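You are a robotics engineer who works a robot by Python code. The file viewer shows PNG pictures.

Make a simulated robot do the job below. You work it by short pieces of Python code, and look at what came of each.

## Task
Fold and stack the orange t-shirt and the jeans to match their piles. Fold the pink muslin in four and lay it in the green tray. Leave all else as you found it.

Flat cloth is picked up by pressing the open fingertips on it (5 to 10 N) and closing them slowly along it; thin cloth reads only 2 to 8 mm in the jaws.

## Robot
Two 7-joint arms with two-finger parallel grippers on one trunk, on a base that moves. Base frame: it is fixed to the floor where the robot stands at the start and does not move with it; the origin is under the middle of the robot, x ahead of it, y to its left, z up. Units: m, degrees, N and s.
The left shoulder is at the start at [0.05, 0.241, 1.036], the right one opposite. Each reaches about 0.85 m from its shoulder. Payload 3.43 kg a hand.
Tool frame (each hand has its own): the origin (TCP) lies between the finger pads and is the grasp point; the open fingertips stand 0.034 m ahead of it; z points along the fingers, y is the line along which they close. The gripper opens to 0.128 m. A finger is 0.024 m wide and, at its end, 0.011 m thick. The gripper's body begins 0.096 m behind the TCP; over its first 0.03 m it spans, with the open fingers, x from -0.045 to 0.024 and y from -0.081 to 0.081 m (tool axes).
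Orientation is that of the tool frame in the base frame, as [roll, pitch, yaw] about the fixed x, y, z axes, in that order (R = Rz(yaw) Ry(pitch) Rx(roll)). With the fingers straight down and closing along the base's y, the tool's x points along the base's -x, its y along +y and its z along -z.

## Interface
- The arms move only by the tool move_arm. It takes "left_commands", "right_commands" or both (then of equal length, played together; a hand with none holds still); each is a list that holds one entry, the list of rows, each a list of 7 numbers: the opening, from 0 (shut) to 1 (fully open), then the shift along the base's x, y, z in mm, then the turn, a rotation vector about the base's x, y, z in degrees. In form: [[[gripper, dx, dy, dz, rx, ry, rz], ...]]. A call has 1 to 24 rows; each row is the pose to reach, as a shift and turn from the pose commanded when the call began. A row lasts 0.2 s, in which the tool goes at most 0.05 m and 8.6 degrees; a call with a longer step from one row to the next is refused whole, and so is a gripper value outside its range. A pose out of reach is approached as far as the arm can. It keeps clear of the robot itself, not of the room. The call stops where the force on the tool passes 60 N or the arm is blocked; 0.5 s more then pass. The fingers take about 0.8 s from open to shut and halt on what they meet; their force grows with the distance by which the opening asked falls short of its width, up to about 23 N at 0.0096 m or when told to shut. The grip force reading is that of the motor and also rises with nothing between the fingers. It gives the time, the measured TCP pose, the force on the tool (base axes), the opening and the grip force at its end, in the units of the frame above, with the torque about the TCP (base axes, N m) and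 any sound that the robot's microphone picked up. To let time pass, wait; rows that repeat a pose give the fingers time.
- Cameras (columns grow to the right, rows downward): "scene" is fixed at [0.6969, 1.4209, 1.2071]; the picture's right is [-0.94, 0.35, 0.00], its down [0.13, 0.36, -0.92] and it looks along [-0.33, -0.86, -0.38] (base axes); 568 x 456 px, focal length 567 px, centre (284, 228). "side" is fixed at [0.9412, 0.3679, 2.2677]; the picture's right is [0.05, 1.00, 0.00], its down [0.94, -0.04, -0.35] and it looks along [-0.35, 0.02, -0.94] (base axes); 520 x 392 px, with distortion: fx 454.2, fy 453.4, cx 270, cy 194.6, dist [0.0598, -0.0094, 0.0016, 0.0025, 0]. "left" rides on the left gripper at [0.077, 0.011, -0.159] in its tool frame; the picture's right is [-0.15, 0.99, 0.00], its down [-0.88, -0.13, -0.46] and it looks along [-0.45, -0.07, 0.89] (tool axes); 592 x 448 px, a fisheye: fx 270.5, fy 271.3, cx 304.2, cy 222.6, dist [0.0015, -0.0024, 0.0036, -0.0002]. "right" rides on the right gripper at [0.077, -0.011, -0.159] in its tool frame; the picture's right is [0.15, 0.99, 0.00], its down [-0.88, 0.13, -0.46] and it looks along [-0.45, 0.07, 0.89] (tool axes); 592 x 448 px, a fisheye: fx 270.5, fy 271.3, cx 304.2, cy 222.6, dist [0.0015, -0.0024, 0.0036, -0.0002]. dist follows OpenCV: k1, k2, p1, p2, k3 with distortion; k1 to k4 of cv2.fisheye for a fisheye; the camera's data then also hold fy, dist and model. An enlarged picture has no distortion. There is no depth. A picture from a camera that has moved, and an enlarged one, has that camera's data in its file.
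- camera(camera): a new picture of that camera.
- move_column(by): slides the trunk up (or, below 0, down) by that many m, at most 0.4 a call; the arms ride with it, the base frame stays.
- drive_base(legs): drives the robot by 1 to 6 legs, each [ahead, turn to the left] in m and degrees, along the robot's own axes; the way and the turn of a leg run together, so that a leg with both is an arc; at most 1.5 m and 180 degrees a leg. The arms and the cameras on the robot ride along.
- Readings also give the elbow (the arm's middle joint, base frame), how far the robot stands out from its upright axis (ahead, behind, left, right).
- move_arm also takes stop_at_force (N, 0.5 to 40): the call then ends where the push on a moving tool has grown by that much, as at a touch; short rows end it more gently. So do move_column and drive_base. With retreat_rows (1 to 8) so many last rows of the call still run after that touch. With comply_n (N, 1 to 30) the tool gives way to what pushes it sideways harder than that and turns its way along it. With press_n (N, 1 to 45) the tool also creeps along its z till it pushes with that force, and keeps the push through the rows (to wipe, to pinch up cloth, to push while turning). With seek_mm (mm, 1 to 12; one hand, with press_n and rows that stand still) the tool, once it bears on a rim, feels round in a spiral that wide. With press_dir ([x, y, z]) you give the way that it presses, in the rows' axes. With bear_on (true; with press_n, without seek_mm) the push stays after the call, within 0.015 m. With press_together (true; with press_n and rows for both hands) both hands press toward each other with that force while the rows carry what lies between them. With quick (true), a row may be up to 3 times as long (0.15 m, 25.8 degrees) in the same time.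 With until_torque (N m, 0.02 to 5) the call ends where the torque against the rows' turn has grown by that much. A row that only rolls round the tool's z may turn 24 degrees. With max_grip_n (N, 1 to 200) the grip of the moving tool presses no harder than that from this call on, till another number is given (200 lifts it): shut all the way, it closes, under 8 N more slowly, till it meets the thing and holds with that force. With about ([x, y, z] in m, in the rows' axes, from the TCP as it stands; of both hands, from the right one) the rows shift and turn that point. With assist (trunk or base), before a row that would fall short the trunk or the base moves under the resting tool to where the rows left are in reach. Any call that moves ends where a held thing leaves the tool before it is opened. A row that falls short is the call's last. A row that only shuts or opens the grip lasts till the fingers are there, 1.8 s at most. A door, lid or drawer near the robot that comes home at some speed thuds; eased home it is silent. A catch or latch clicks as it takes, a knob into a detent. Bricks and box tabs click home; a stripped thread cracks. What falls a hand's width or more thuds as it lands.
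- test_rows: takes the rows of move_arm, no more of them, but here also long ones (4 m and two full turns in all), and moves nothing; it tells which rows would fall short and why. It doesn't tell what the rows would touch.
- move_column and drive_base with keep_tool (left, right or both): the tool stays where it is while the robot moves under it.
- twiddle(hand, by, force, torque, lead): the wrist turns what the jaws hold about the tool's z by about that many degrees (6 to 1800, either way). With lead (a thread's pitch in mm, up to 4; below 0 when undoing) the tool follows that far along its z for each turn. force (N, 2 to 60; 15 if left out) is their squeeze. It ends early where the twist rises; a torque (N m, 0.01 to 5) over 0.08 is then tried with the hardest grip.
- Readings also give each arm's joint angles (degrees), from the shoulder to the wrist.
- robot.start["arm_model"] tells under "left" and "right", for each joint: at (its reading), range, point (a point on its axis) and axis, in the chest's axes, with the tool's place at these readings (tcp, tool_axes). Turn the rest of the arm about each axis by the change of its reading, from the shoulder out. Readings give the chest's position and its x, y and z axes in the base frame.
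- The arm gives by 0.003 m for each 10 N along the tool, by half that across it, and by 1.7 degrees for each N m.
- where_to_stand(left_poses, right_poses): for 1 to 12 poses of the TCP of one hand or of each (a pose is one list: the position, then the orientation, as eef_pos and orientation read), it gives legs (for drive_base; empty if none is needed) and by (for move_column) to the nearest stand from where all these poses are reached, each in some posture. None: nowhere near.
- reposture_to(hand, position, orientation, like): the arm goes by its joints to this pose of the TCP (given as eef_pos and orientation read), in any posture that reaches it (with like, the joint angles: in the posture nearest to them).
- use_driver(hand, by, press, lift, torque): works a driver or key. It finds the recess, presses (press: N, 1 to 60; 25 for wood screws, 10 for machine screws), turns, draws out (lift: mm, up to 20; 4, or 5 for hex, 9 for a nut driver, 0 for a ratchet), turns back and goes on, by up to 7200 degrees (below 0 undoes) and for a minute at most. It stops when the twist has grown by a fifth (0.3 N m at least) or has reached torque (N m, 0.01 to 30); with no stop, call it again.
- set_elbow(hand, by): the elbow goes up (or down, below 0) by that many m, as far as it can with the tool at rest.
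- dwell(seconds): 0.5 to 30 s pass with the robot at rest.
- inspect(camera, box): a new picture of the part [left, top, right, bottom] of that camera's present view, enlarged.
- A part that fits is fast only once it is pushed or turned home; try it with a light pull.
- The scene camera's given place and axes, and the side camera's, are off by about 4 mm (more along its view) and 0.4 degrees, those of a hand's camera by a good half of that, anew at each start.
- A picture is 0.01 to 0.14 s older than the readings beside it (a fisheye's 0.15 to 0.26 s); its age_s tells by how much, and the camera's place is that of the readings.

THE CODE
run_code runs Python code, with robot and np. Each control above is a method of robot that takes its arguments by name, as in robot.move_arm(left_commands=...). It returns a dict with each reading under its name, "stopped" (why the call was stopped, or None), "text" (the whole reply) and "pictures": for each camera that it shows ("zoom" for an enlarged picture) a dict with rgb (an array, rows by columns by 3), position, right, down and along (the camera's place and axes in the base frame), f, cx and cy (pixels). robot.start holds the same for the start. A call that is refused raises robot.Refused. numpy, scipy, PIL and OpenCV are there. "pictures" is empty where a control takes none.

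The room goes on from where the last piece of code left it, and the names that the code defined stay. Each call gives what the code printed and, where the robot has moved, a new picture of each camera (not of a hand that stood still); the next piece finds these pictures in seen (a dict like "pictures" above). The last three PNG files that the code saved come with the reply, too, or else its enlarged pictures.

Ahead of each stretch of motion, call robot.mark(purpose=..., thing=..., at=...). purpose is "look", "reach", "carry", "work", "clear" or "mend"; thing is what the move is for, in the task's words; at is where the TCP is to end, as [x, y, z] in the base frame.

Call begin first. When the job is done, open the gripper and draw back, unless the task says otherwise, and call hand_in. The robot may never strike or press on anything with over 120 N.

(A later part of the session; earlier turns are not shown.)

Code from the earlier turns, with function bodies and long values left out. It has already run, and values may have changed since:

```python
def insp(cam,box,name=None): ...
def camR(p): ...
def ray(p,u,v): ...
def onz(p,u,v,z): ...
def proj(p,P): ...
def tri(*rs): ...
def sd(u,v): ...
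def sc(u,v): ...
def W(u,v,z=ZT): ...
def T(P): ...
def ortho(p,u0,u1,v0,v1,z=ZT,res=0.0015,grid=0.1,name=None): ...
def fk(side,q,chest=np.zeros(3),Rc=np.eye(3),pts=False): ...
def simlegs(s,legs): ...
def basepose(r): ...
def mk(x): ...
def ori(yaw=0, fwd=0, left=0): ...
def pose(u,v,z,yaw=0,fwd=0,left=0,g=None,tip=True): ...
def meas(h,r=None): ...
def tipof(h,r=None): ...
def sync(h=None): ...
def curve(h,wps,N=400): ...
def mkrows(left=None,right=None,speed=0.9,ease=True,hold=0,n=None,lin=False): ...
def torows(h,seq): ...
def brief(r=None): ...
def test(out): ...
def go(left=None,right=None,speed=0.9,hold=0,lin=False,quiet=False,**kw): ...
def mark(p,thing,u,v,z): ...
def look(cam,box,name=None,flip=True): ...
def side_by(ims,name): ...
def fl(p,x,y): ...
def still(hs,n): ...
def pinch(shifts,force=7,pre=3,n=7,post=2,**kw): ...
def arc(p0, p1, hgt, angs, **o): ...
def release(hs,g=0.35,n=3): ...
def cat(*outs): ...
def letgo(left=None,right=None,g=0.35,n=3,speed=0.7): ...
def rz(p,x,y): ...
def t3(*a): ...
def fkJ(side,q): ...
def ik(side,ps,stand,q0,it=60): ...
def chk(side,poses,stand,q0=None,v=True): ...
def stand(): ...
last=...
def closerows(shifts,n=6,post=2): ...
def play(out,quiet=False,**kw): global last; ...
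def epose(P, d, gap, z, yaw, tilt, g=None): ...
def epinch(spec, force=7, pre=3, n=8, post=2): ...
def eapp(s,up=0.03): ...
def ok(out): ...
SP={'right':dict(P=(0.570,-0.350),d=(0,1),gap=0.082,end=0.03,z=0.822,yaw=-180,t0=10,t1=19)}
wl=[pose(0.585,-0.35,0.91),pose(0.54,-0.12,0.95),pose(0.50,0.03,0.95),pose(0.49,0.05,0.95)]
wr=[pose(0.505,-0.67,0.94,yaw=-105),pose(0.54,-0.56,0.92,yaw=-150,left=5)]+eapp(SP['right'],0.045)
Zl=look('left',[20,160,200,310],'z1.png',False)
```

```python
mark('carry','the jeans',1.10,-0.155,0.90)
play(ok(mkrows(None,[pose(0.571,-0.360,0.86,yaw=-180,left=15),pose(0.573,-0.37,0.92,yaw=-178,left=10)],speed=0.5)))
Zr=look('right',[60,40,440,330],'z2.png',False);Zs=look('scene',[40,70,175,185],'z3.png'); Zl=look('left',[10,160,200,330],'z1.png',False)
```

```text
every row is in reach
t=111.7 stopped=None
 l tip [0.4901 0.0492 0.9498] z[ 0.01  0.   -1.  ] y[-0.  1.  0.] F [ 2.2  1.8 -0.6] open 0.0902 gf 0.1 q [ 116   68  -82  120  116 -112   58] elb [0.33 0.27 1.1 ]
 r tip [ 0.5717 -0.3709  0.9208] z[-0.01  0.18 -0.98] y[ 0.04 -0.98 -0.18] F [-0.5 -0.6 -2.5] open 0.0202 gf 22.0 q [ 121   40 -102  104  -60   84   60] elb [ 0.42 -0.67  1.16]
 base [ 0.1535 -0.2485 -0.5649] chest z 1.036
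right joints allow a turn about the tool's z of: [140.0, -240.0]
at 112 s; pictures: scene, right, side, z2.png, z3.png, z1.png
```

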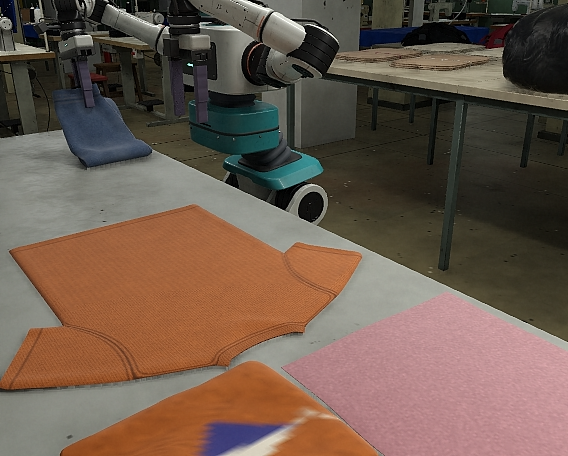

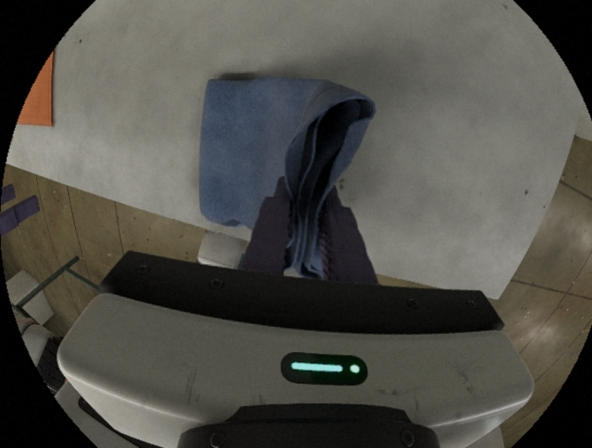

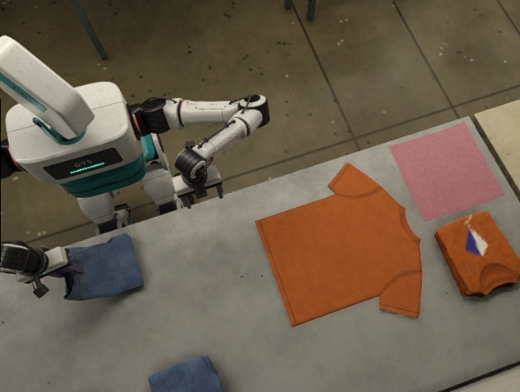

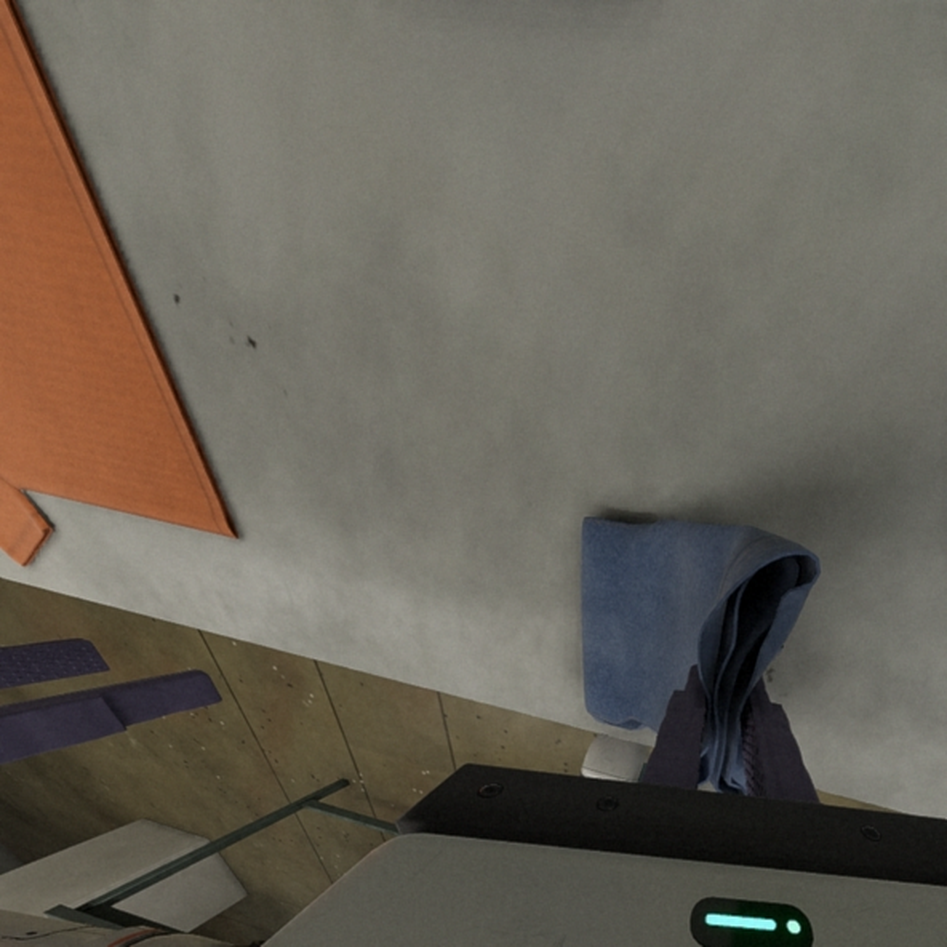

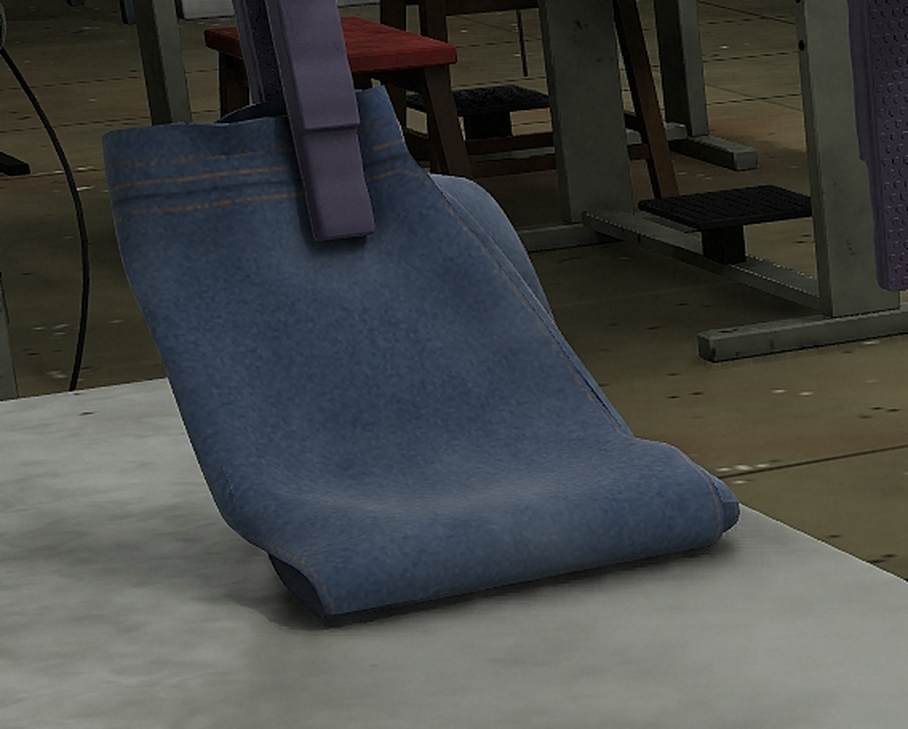

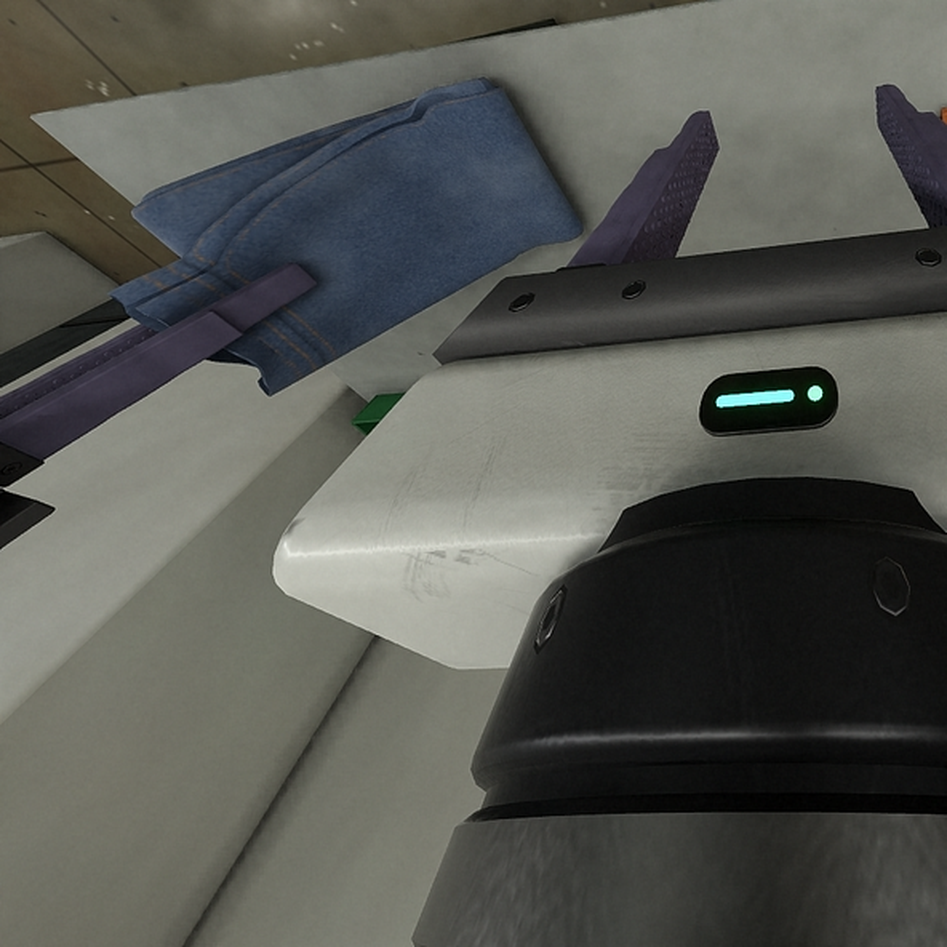

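```python
play(ok(mkrows(None,[pose(0.585,-0.42,1.01,yaw=-170,left=3),pose(0.62,-0.54,1.06,yaw=-130,fwd=11,left=-9)],speed=0.7)),quiet=True)
last=robot.drive_base(legs=[[0.08,40]]); sync(); brief()
Zr=look('right',[100,20,520,330],'z2.png',False);Zs=look('side',[60,270,260,392],'z3.png')
```

```text
every row is in reach
t=117.6 stopped=None
 l tip [0.2952 0.2214 0.9496] z[-0.  0. -1.] y[-0.64  0.77  0.01] F [ 0.4  1.7 -2.7] open 0.0902 gf 0.1 q [ 116   68  -82  119  116 -112   58] elb [0.03 0.29 1.1 ]
 r tip [ 0.772  -0.1499  1.0604] z[ 0.25 -0.   -0.97] y[ 0.97 -0.    0.25] F [ 0.2  0.3 -2.4] open 0.0164 gf 22.2 q [ 140   42 -108   88  -69  106   -9] elb [ 0.67 -0.43  1.22]
 base [ 0.2271 -0.2226 39.1952] chest z 1.037
at 118 s; pictures: scene, right, left, side, z2.png, z3.png
```

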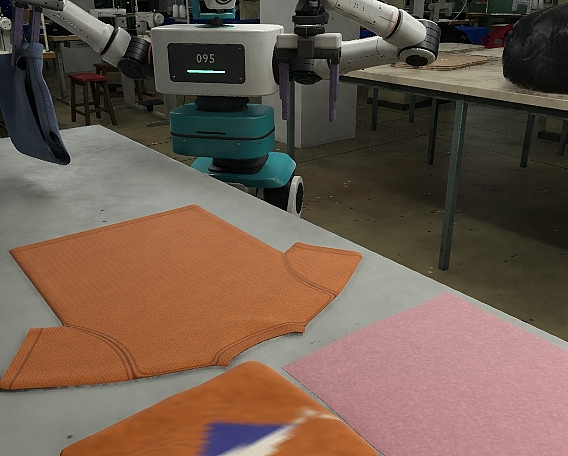

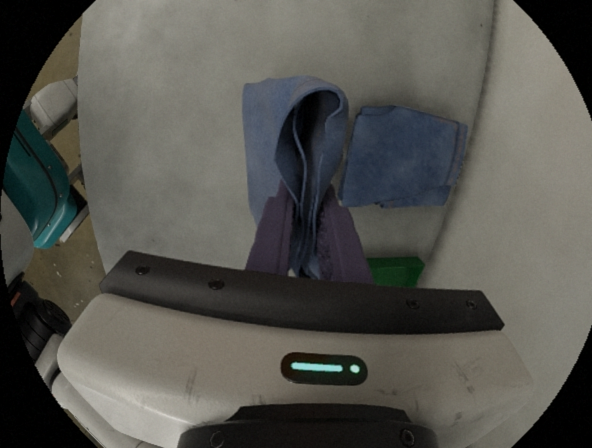

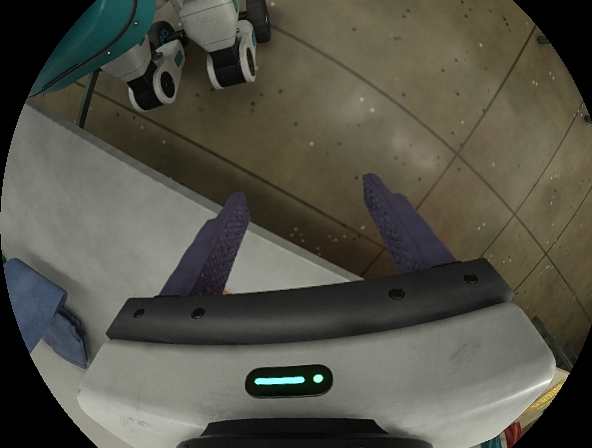

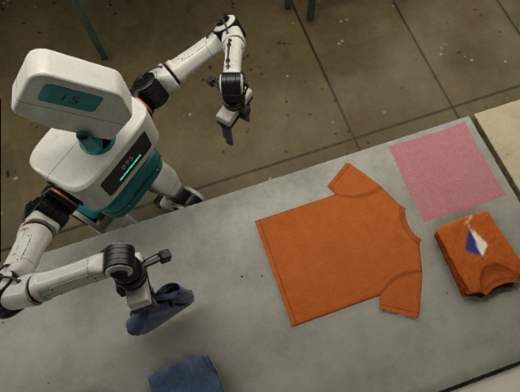

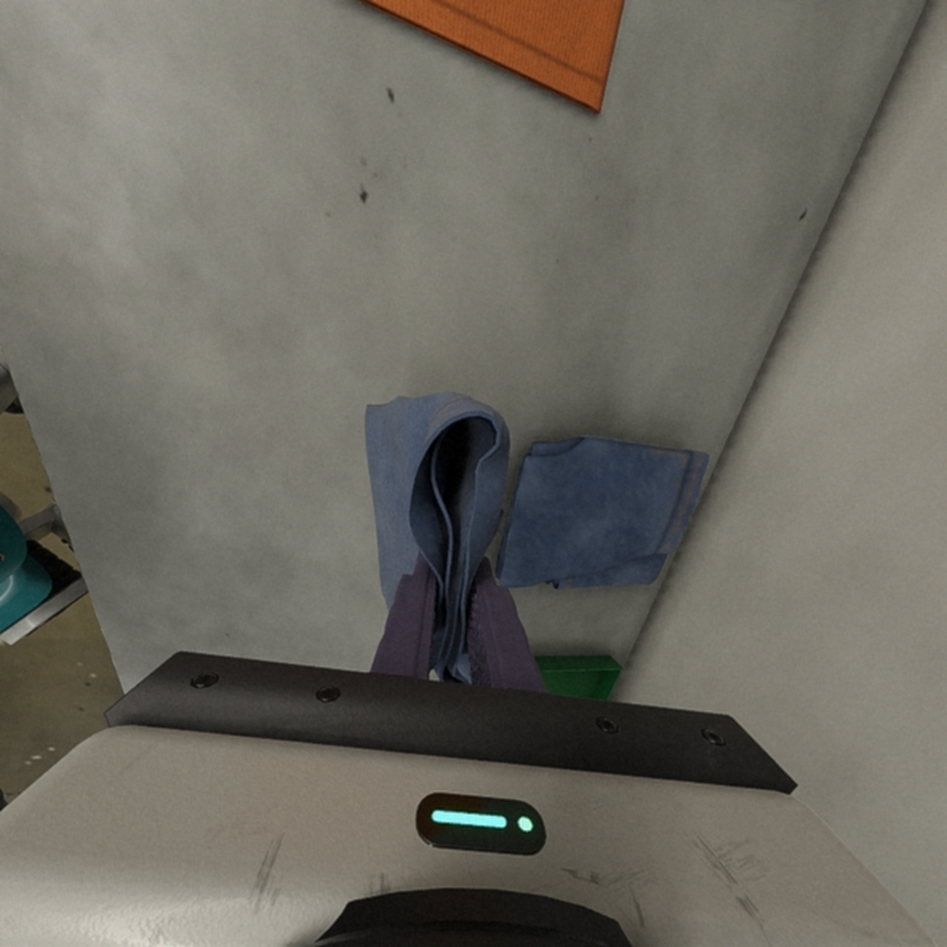

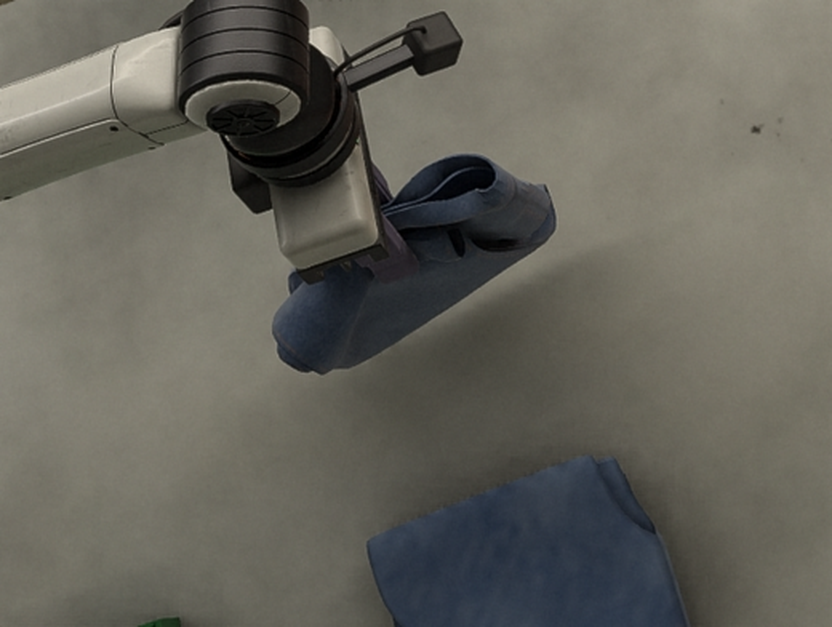

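```python
Zp=look('right',[330,90,480,225],'z1.png',False)
ortho(Zp,0.86,1.24,-0.32,-0.02,z=0.838,res=0.0005,grid=0.02,name='o1.png')
Zs=look('scene',[0,10,130,190],'z3.png')
```

```text
at 118 s; pictures: z1.png, o1.png, z3.png
```

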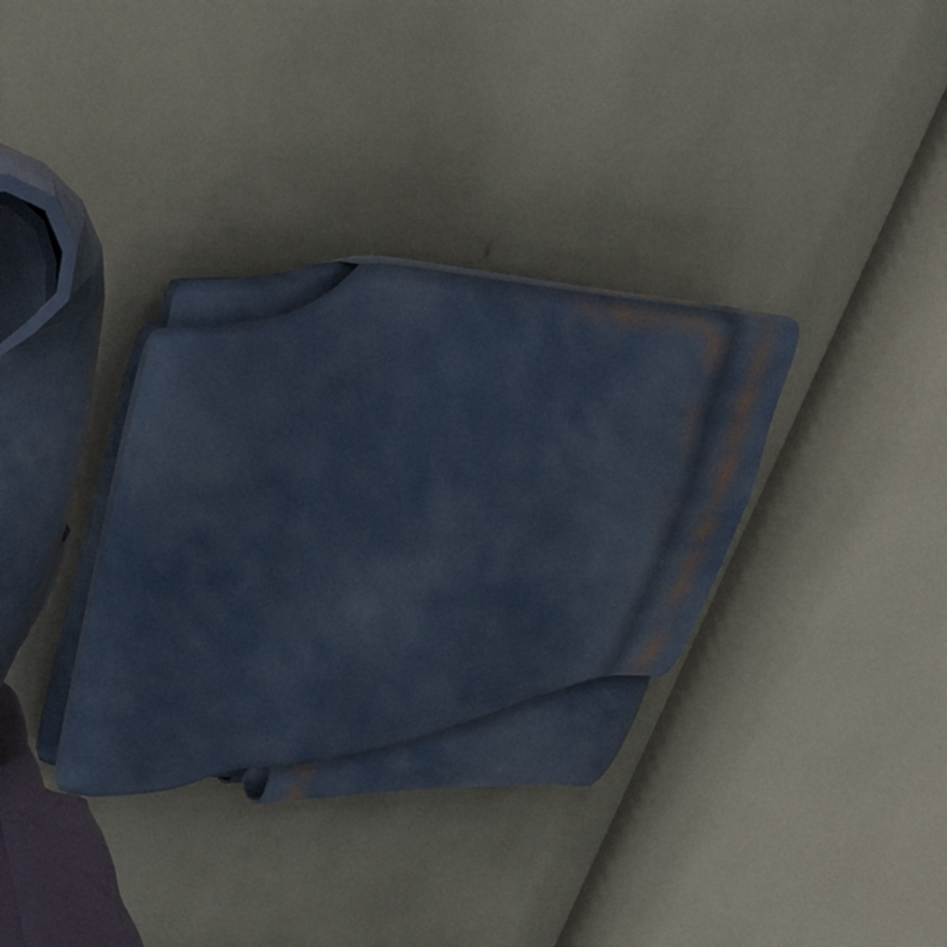

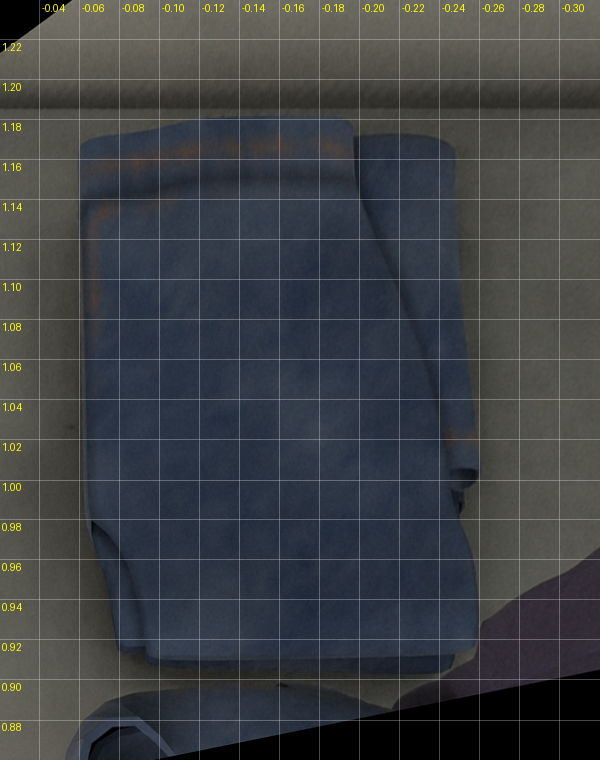

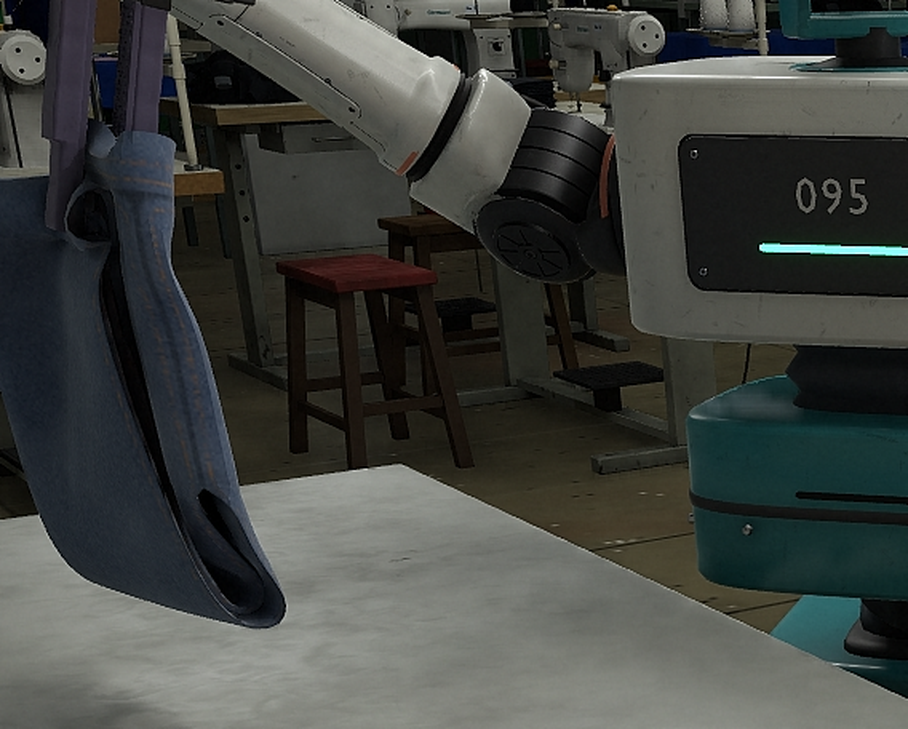

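```python
V=-0.149
w=[pose(0.87,V,1.062,yaw=-90,fwd=20),pose(0.955,V,1.045,yaw=-90,fwd=24),pose(1.01,V,1.005,yaw=-90,fwd=28),pose(1.07,V,0.945,yaw=-90,fwd=30),pose(1.103,V,0.895,yaw=-90,fwd=30)]
mark('carry','the jeans',1.105,V,0.895)
play(ok(mkrows(None,w,speed=0.55)))
Zr=look('right',[100,20,480,330],'z2.png',False);Zs=look('side',[110,310,240,392],'z3.png')
ortho(Zr,0.86,1.24,-0.32,-0.02,z=0.85,res=0.0005,grid=0.02,name='o1.png')
```

```text
every row is in reach
t=121.7 stopped=None
 l tip [0.295  0.2211 0.9497] z[-0.  0. -1.] y[-0.64  0.77  0.01] F [ 2.1  2.6 -2.6] open 0.0902 gf 0.1 q [ 116   68  -82  119  116 -112   58] elb [0.03 0.29 1.1 ]
 r tip [ 1.1021 -0.1495  0.8952] z[ 0.5  -0.   -0.87] y[0.87 0.   0.5 ] F [-1.4 -1.1 -1.4] open 0.0160 gf 21.0 q [ 105   29 -114   28  -88   70  -52] elb [ 0.71 -0.31  1.1 ]
 base [ 0.227  -0.2229 39.1952] chest z 1.037
right joints allow a turn about the tool's z of: [220.0, -120.0]
at 122 s; pictures: scene, right, side, z2.png, z3.png, o1.png
```

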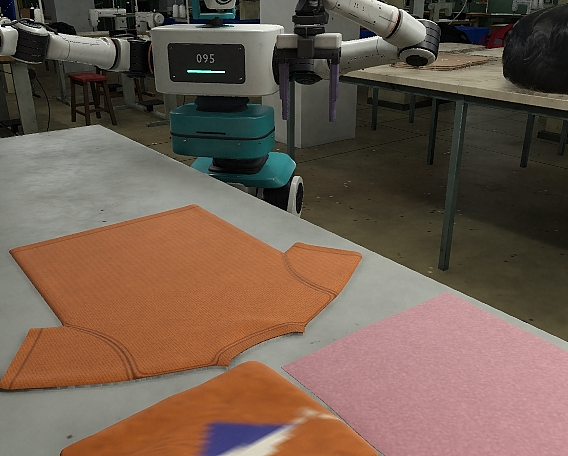

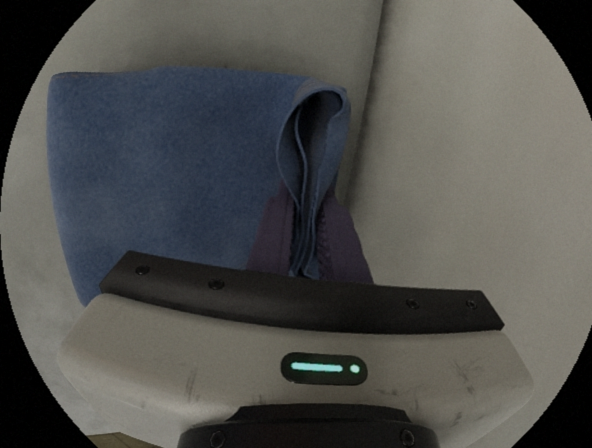

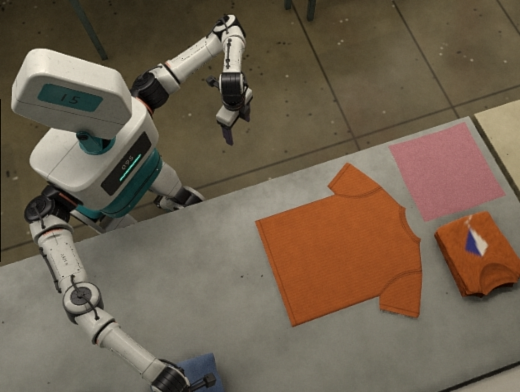

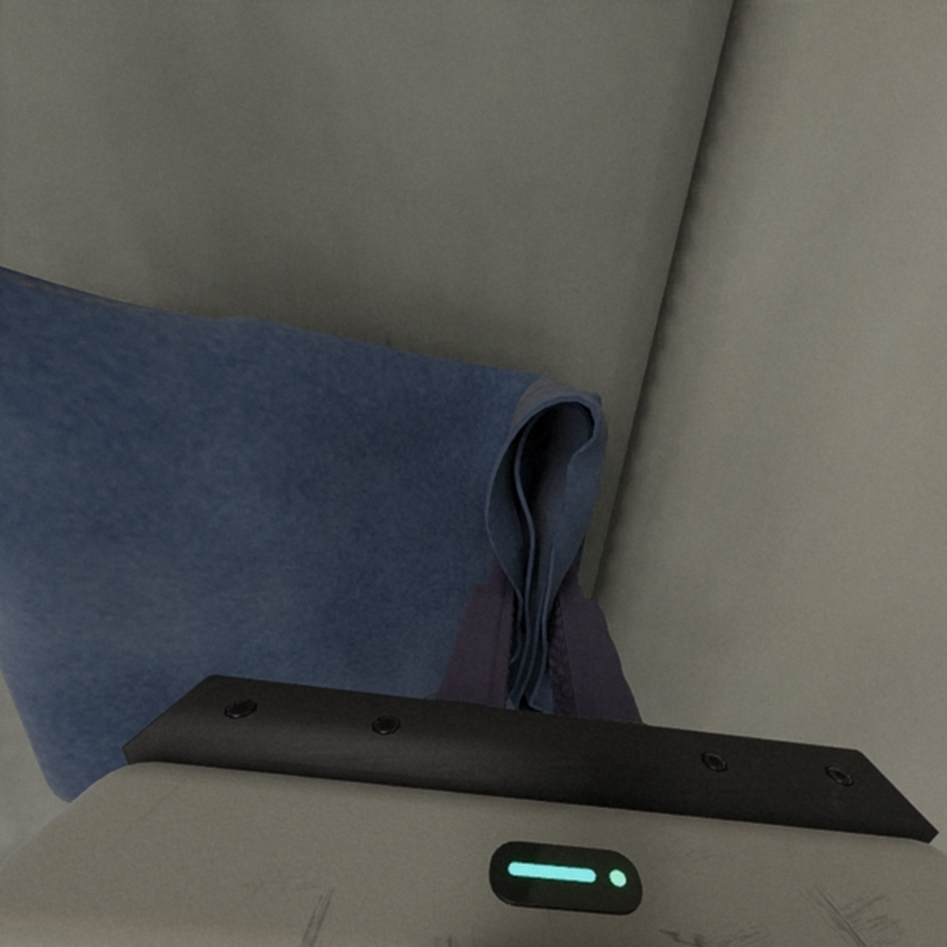

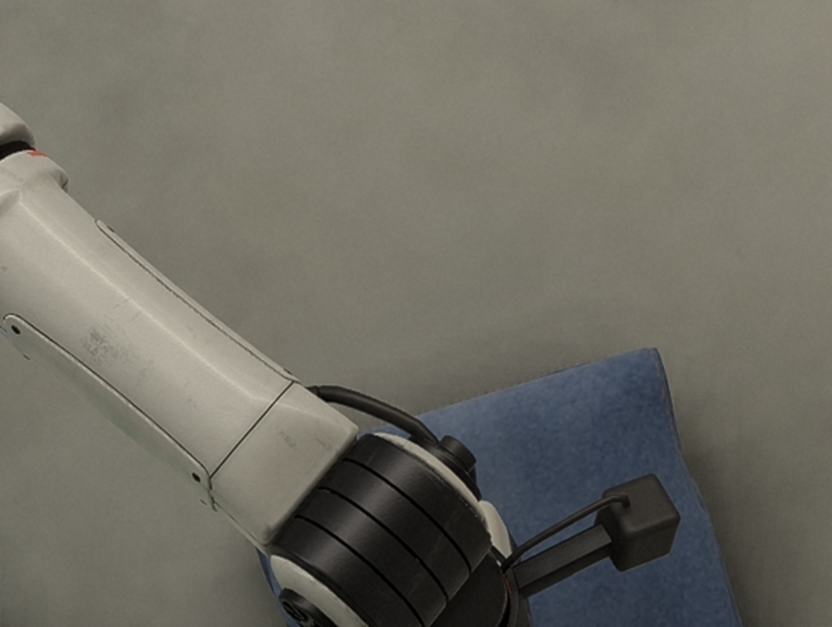

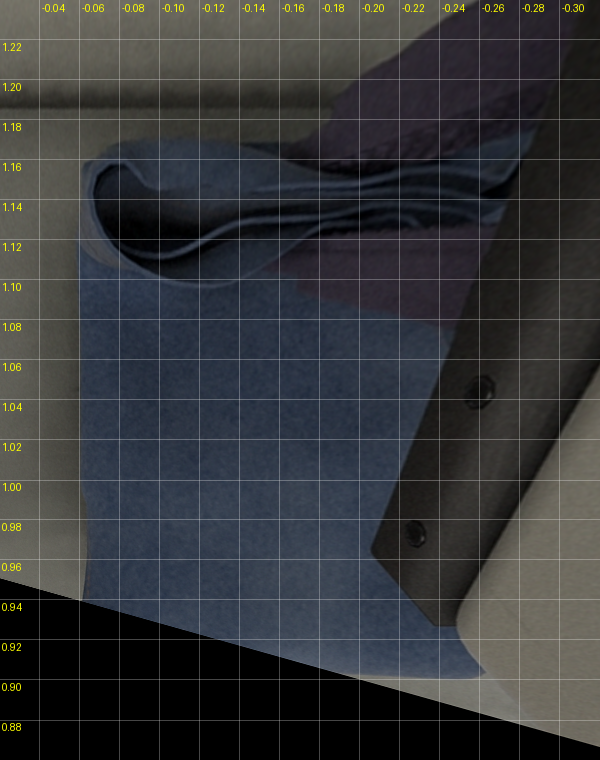

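```python
mark('carry','the jeans',1.10,-0.151,0.897)
play(ok(mkrows(None,[pose(1.120,-0.151,0.868,yaw=-90,fwd=29)],speed=0.3)))
mark('clear','the jeans',1.02,-0.15,1.02)
play(ok(mkrows(None,[pose(1.130,-0.151,0.876,yaw=-90,fwd=31,g=0.05/.128),pose(1.138,-0.151,0.89,yaw=-90,fwd=34,g=0.085/.128)],speed=0.3,hold=1)),quiet=True)
Zr=look('right',[100,20,480,330],'z1.png',False)
play(ok(mkrows(None,[pose(1.12,-0.151,0.94,yaw=-90,fwd=36),pose(1.02,-0.17,1.0,yaw=-90,fwd=25)],speed=0.7)))
Zr=look('right',[150,20,480,300],'z2.png',False)
ortho(Zr,0.86,1.24,-0.32,-0.02,z=0.86,res=0.0005,grid=0.02,name='o1.png')
```

```text
right hand would fall short: row 3 (row 3: joint 4 at its end (1 is at the shoulder); short by 0.011 m and 0.0 degrees; no clear posture reaches the last pose from here; it does with the base 0.1 m ahead and 0.0 to the left; it does with the tool turned by [24.0, -15.0, 10.0] degrees about the base axes; with assist the robot looks for a place from which the rows are in reach)
Traceback (most recent call last):
  File "code55", line 2, in <module>
    play(ok(mkrows(None,[pose(1.120,-0.151,0.868,yaw=-90,fwd=29)],speed=0.3)))
         ~~^^^^^^^^^^^^^^^^^^^^^^^^^^^^^^^^^^^^^^^^^^^^^^^^^^^^^^^^^^^^^^^^^^
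  File "code47", line 3, in ok
    assert 'every row is in reach' in r['text']
           ^^^^^^^^^^^^^^^^^^^^^^^^^^^^^^^^^^^^
AssertionError
at 122 s; pictures: scene, side
```

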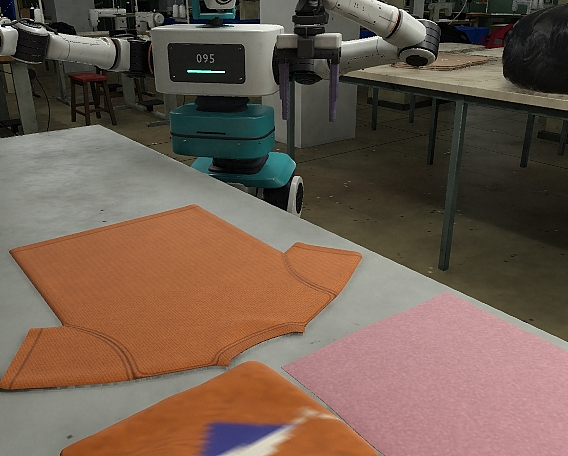

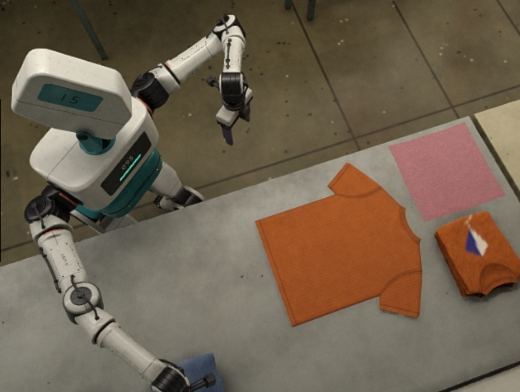

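```python
mark('carry','the jeans',1.10,-0.151,0.897)
play(ok(mkrows(None,[pose(1.119,-0.151,0.870,yaw=-90,fwd=36,left=2)],speed=0.3)))
mark('clear','the jeans',1.02,-0.17,1.03)
play(ok(mkrows(None,[pose(1.125,-0.151,0.882,yaw=-90,fwd=39,left=3,g=0.045/.128),pose(1.128,-0.151,0.90,yaw=-90,fwd=41,left=4,g=0.08/.128)],speed=0.3,hold=1)),quiet=True)
Zr=look('right',[100,20,480,330],'z1.png',False)
play(ok(mkrows(None,[pose(1.115,-0.151,0.95,yaw=-90,fwd=41,left=3),pose(1.02,-0.17,1.0,yaw=-90,fwd=25)],speed=0.7)))
Zr=look('right',[150,20,480,300],'z2.png',False)
ortho(Zr,0.86,1.24,-0.32,-0.02,z=0.86,res=0.0005,grid=0.02,name='o1.png')
```

```text
every row is in reach
t=122.8 stopped=None
 l tip [0.2934 0.2213 0.9496] z[-0.  0. -1.] y[-0.64  0.77  0.  ] F [ 0.7  1.7 -2.4] open 0.0902 gf 0.1 q [ 116   68  -82  120  116 -112   58] elb [0.03 0.29 1.1 ]
 r tip [ 1.115  -0.1498  0.8781] z[ 0.59  0.04 -0.81] y[ 0.81 -0.01  0.59] F [-8.2 -0.4 11. ] open 0.0160 gf 21.0 q [ 105   36 -116   41  -93   61  -42] elb [ 0.72 -0.34  1.1 ]
 base [ 0.2252 -0.2228 39.1952] chest z 1.037
right joints allow a turn about the tool's z of: [210.0, -130.0]
every row is in reach
every row is in reach
t=125.9 stopped=None
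 l tip [0.2951 0.2213 0.9497] z[-0.  0. -1.] y[-0.64  0.77  0.01] F [-1.1  1.4 -2.2] open 0.0902 gf 0.0 q [ 116   68  -82  119  116 -112   58] elb [0.03 0.29 1.1 ]
 r tip [ 1.0241 -0.1717  0.9927] z[ 0.42 -0.01 -0.91] y[0.91 0.   0.42] F [-0.1  0.7 -0.9] open 0.0796 gf 0.0 q [ 122   38 -115   50  -87   86  -43] elb [ 0.7  -0.37  1.16]
 base [ 0.227  -0.2227 39.1952] chest z 1.037
right joints allow a turn about the tool's z of: [210.0, -120.0]
at 126 s; pictures: scene, right, side, z1.png, z2.png, o1.png
```

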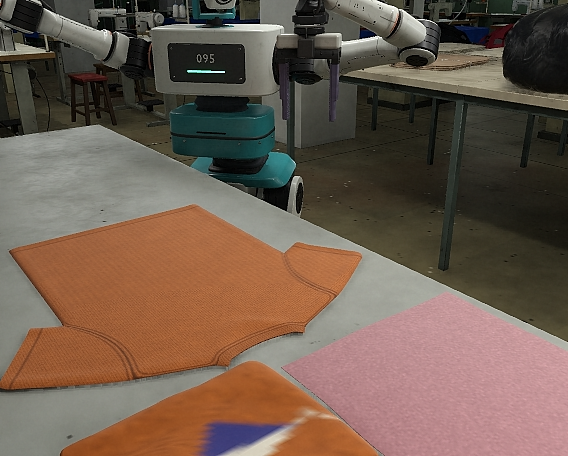

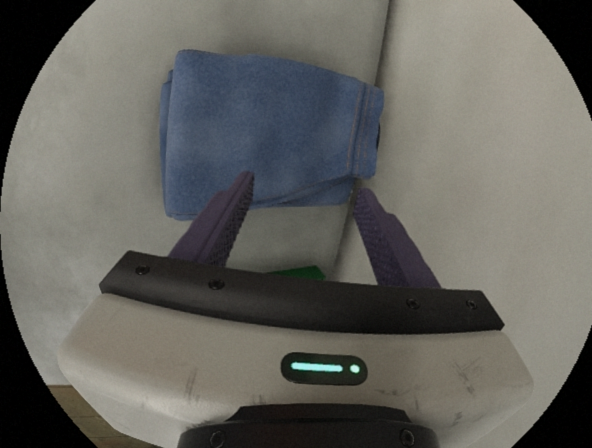

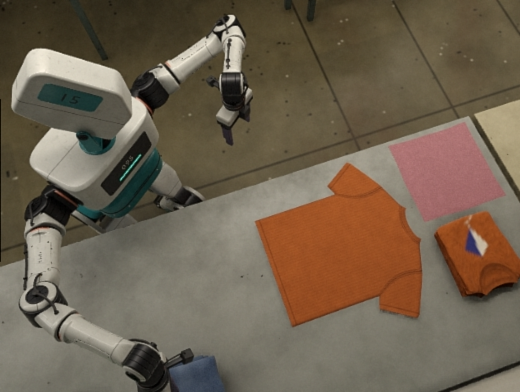

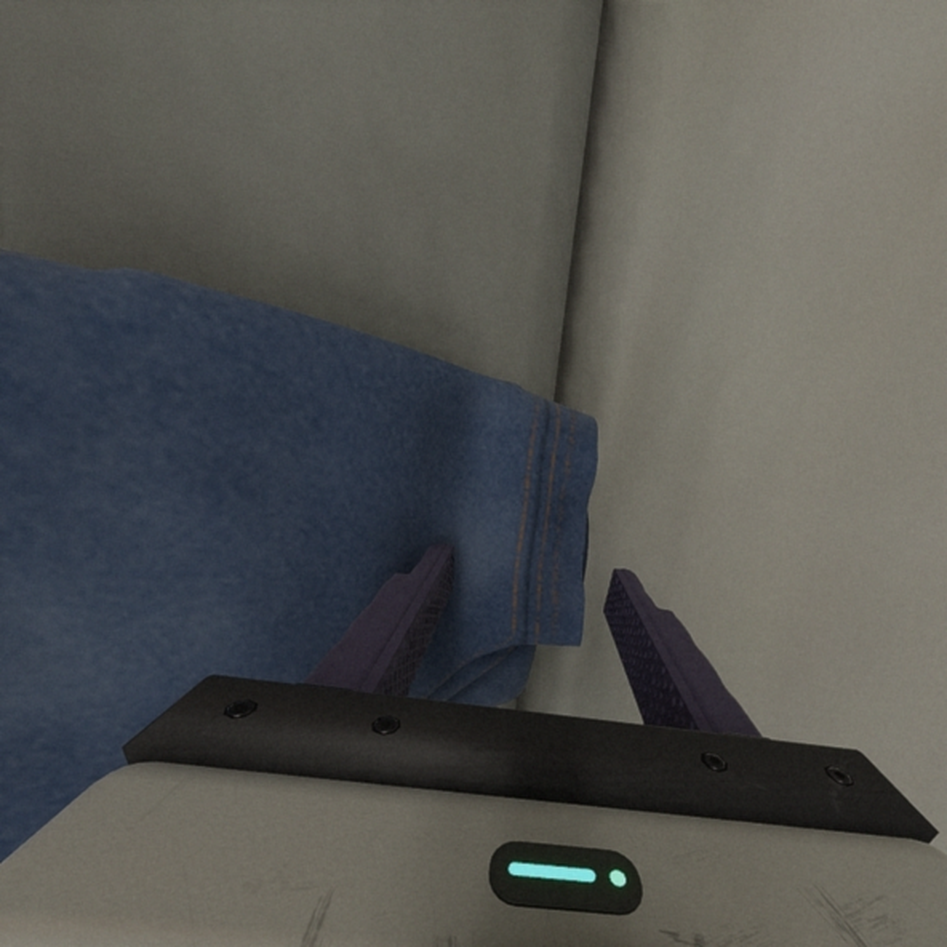

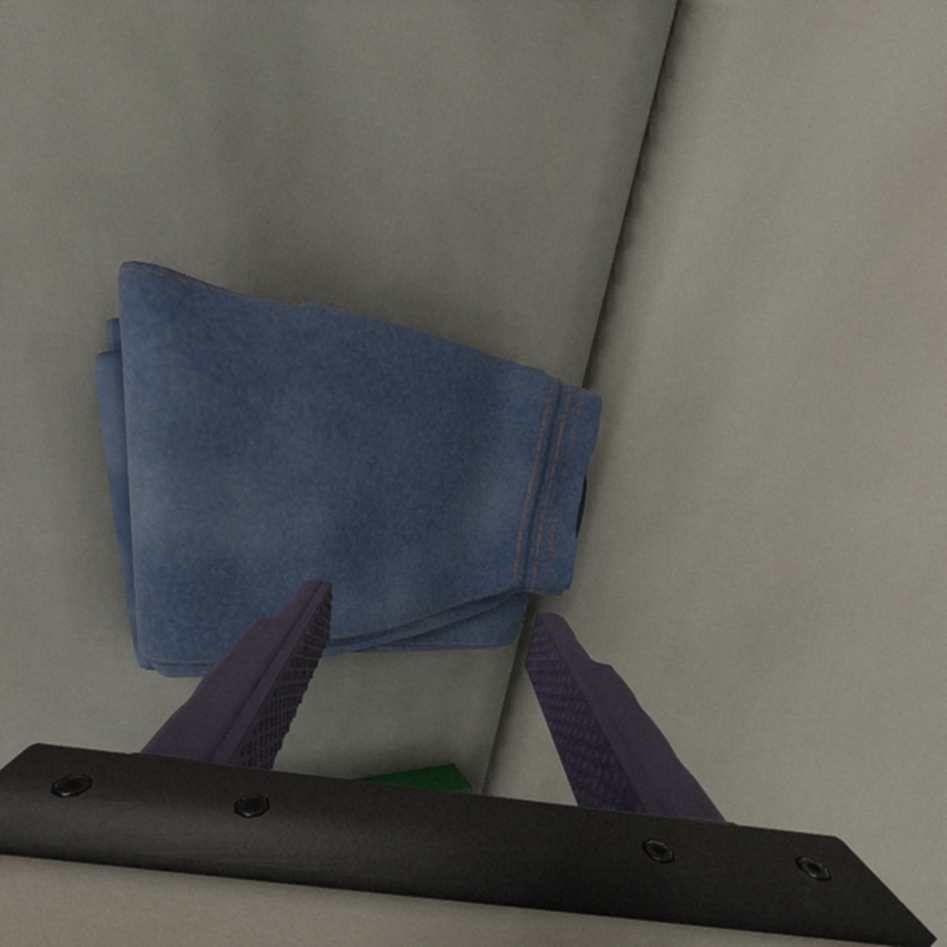

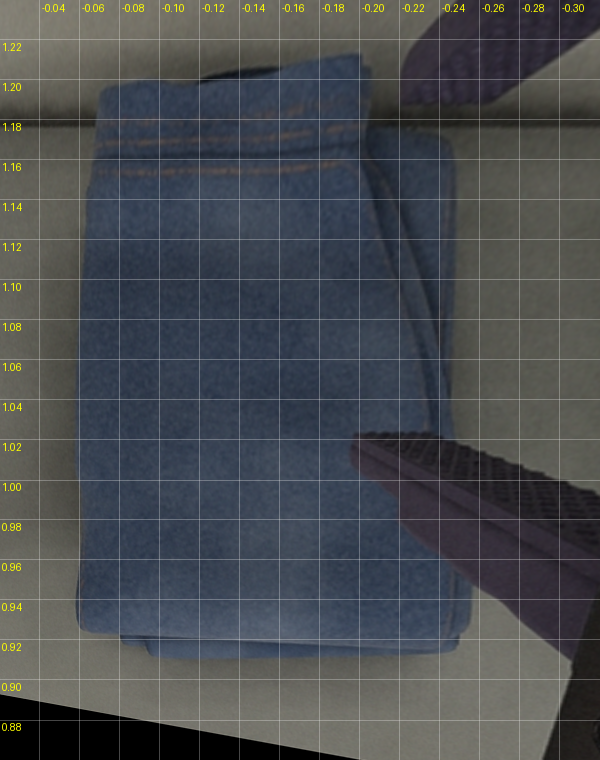

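```python
r=robot.camera(camera='left'); pl=r['pictures']['left']
print(proj(pl,[W(0.91,-0.06,0.8),W(1.18,-0.06,0.9),W(1.18,-0.26,0.9),W(0.91,-0.26,0.8)]))
Zl=look('left',[10,300,90,380],'z1.png',True); Zs=look('side',[130,330,240,392],'z3.png'); Zr=look('right',[310,60,400,200],'z2.png',False)
```

```text
[[ 87.4408 319.9894]
 [ 78.8233 384.5876]
 [ 31.4388 351.2833]
 [ 34.6832 281.3413]]
at 126 s; pictures: z1.png, z3.png, z2.png
```

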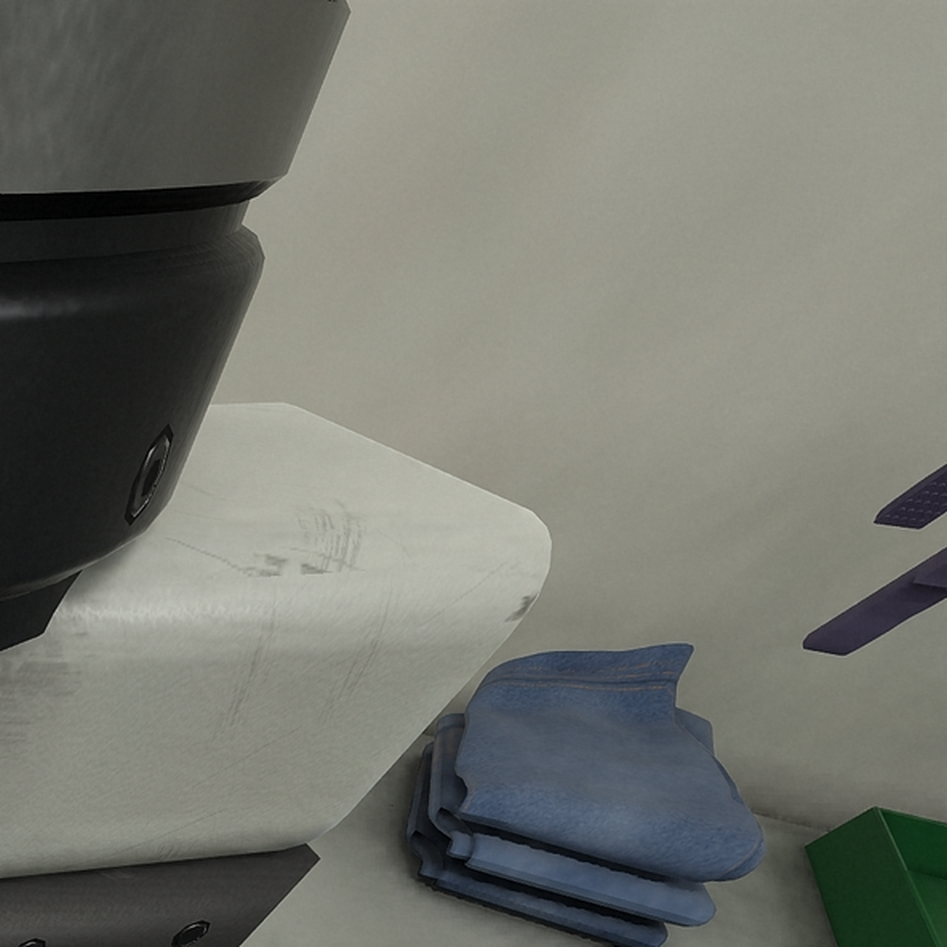

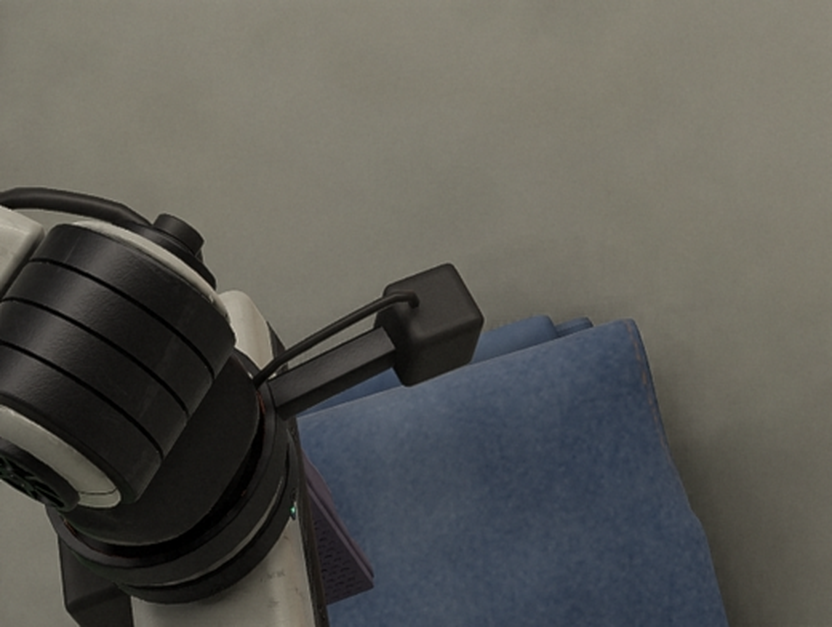

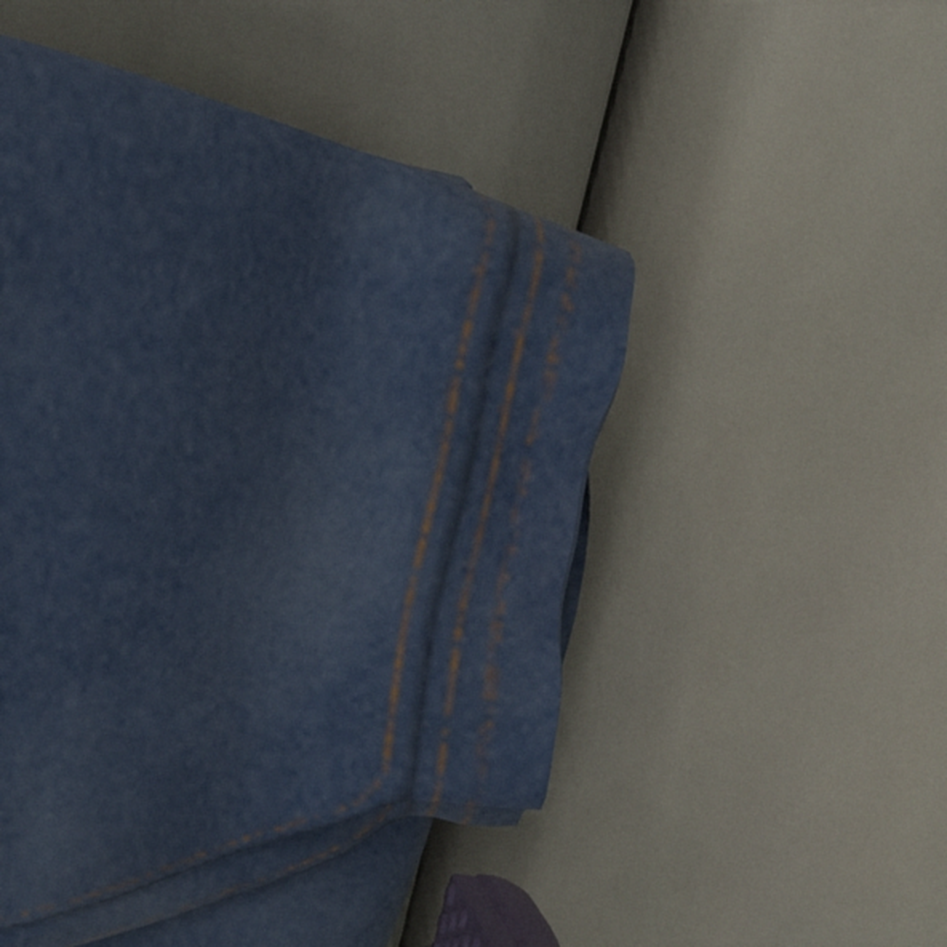

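```python
X,e=tri(fl(Zl,692,647),rz(Zr,543,808)); print('waist corner',T(X),e)
X,e=tri(fl(Zl,484,678),rz(Zr,633,257)); print('waist centre',T(X),e)
X,e=tri(fl(Zl,672,688),rz(Zr,388,790)); print('stitch',T(X),e)
Zr2=look('right',[150,20,480,300])
X,e=tri(fl(Zl,461,812),rz(Zr2,122,266)); print('near left',T(X),e)
X,e=tri(fl(Zl,765,850),rz(Zr2,150,670)); print('near right',T(X),e)
X,e=tri(fl(Zl,711,722),rz(Zr2,510,645)); print('cuff fold right',T(X),e)
X,e=tri(fl(Zl,473,862),rz(Zr2,96,355)); print('pile near left',T(X),e)
```

```text
waist corner [ 1.1578 -0.1774  0.9213] [0.0022, 0.0022]
waist centre [ 1.189  -0.0703  0.8675] [0.0007, 0.0007]
stitch [ 1.1293 -0.1809  0.903 ] [0.0009, 0.0009]
near left [ 0.9257 -0.0621  0.8627] [0.0008, 0.0008]
near right [ 0.9216 -0.2336  0.8891] [0.001, 0.001]
cuff fold right [ 1.153 -0.236  0.881] [0.0002, 0.0002]
pile near left [ 0.9108 -0.0958  0.8374] [0.0008, 0.0008]
at 126 s; pictures: 226_zoom.png
```

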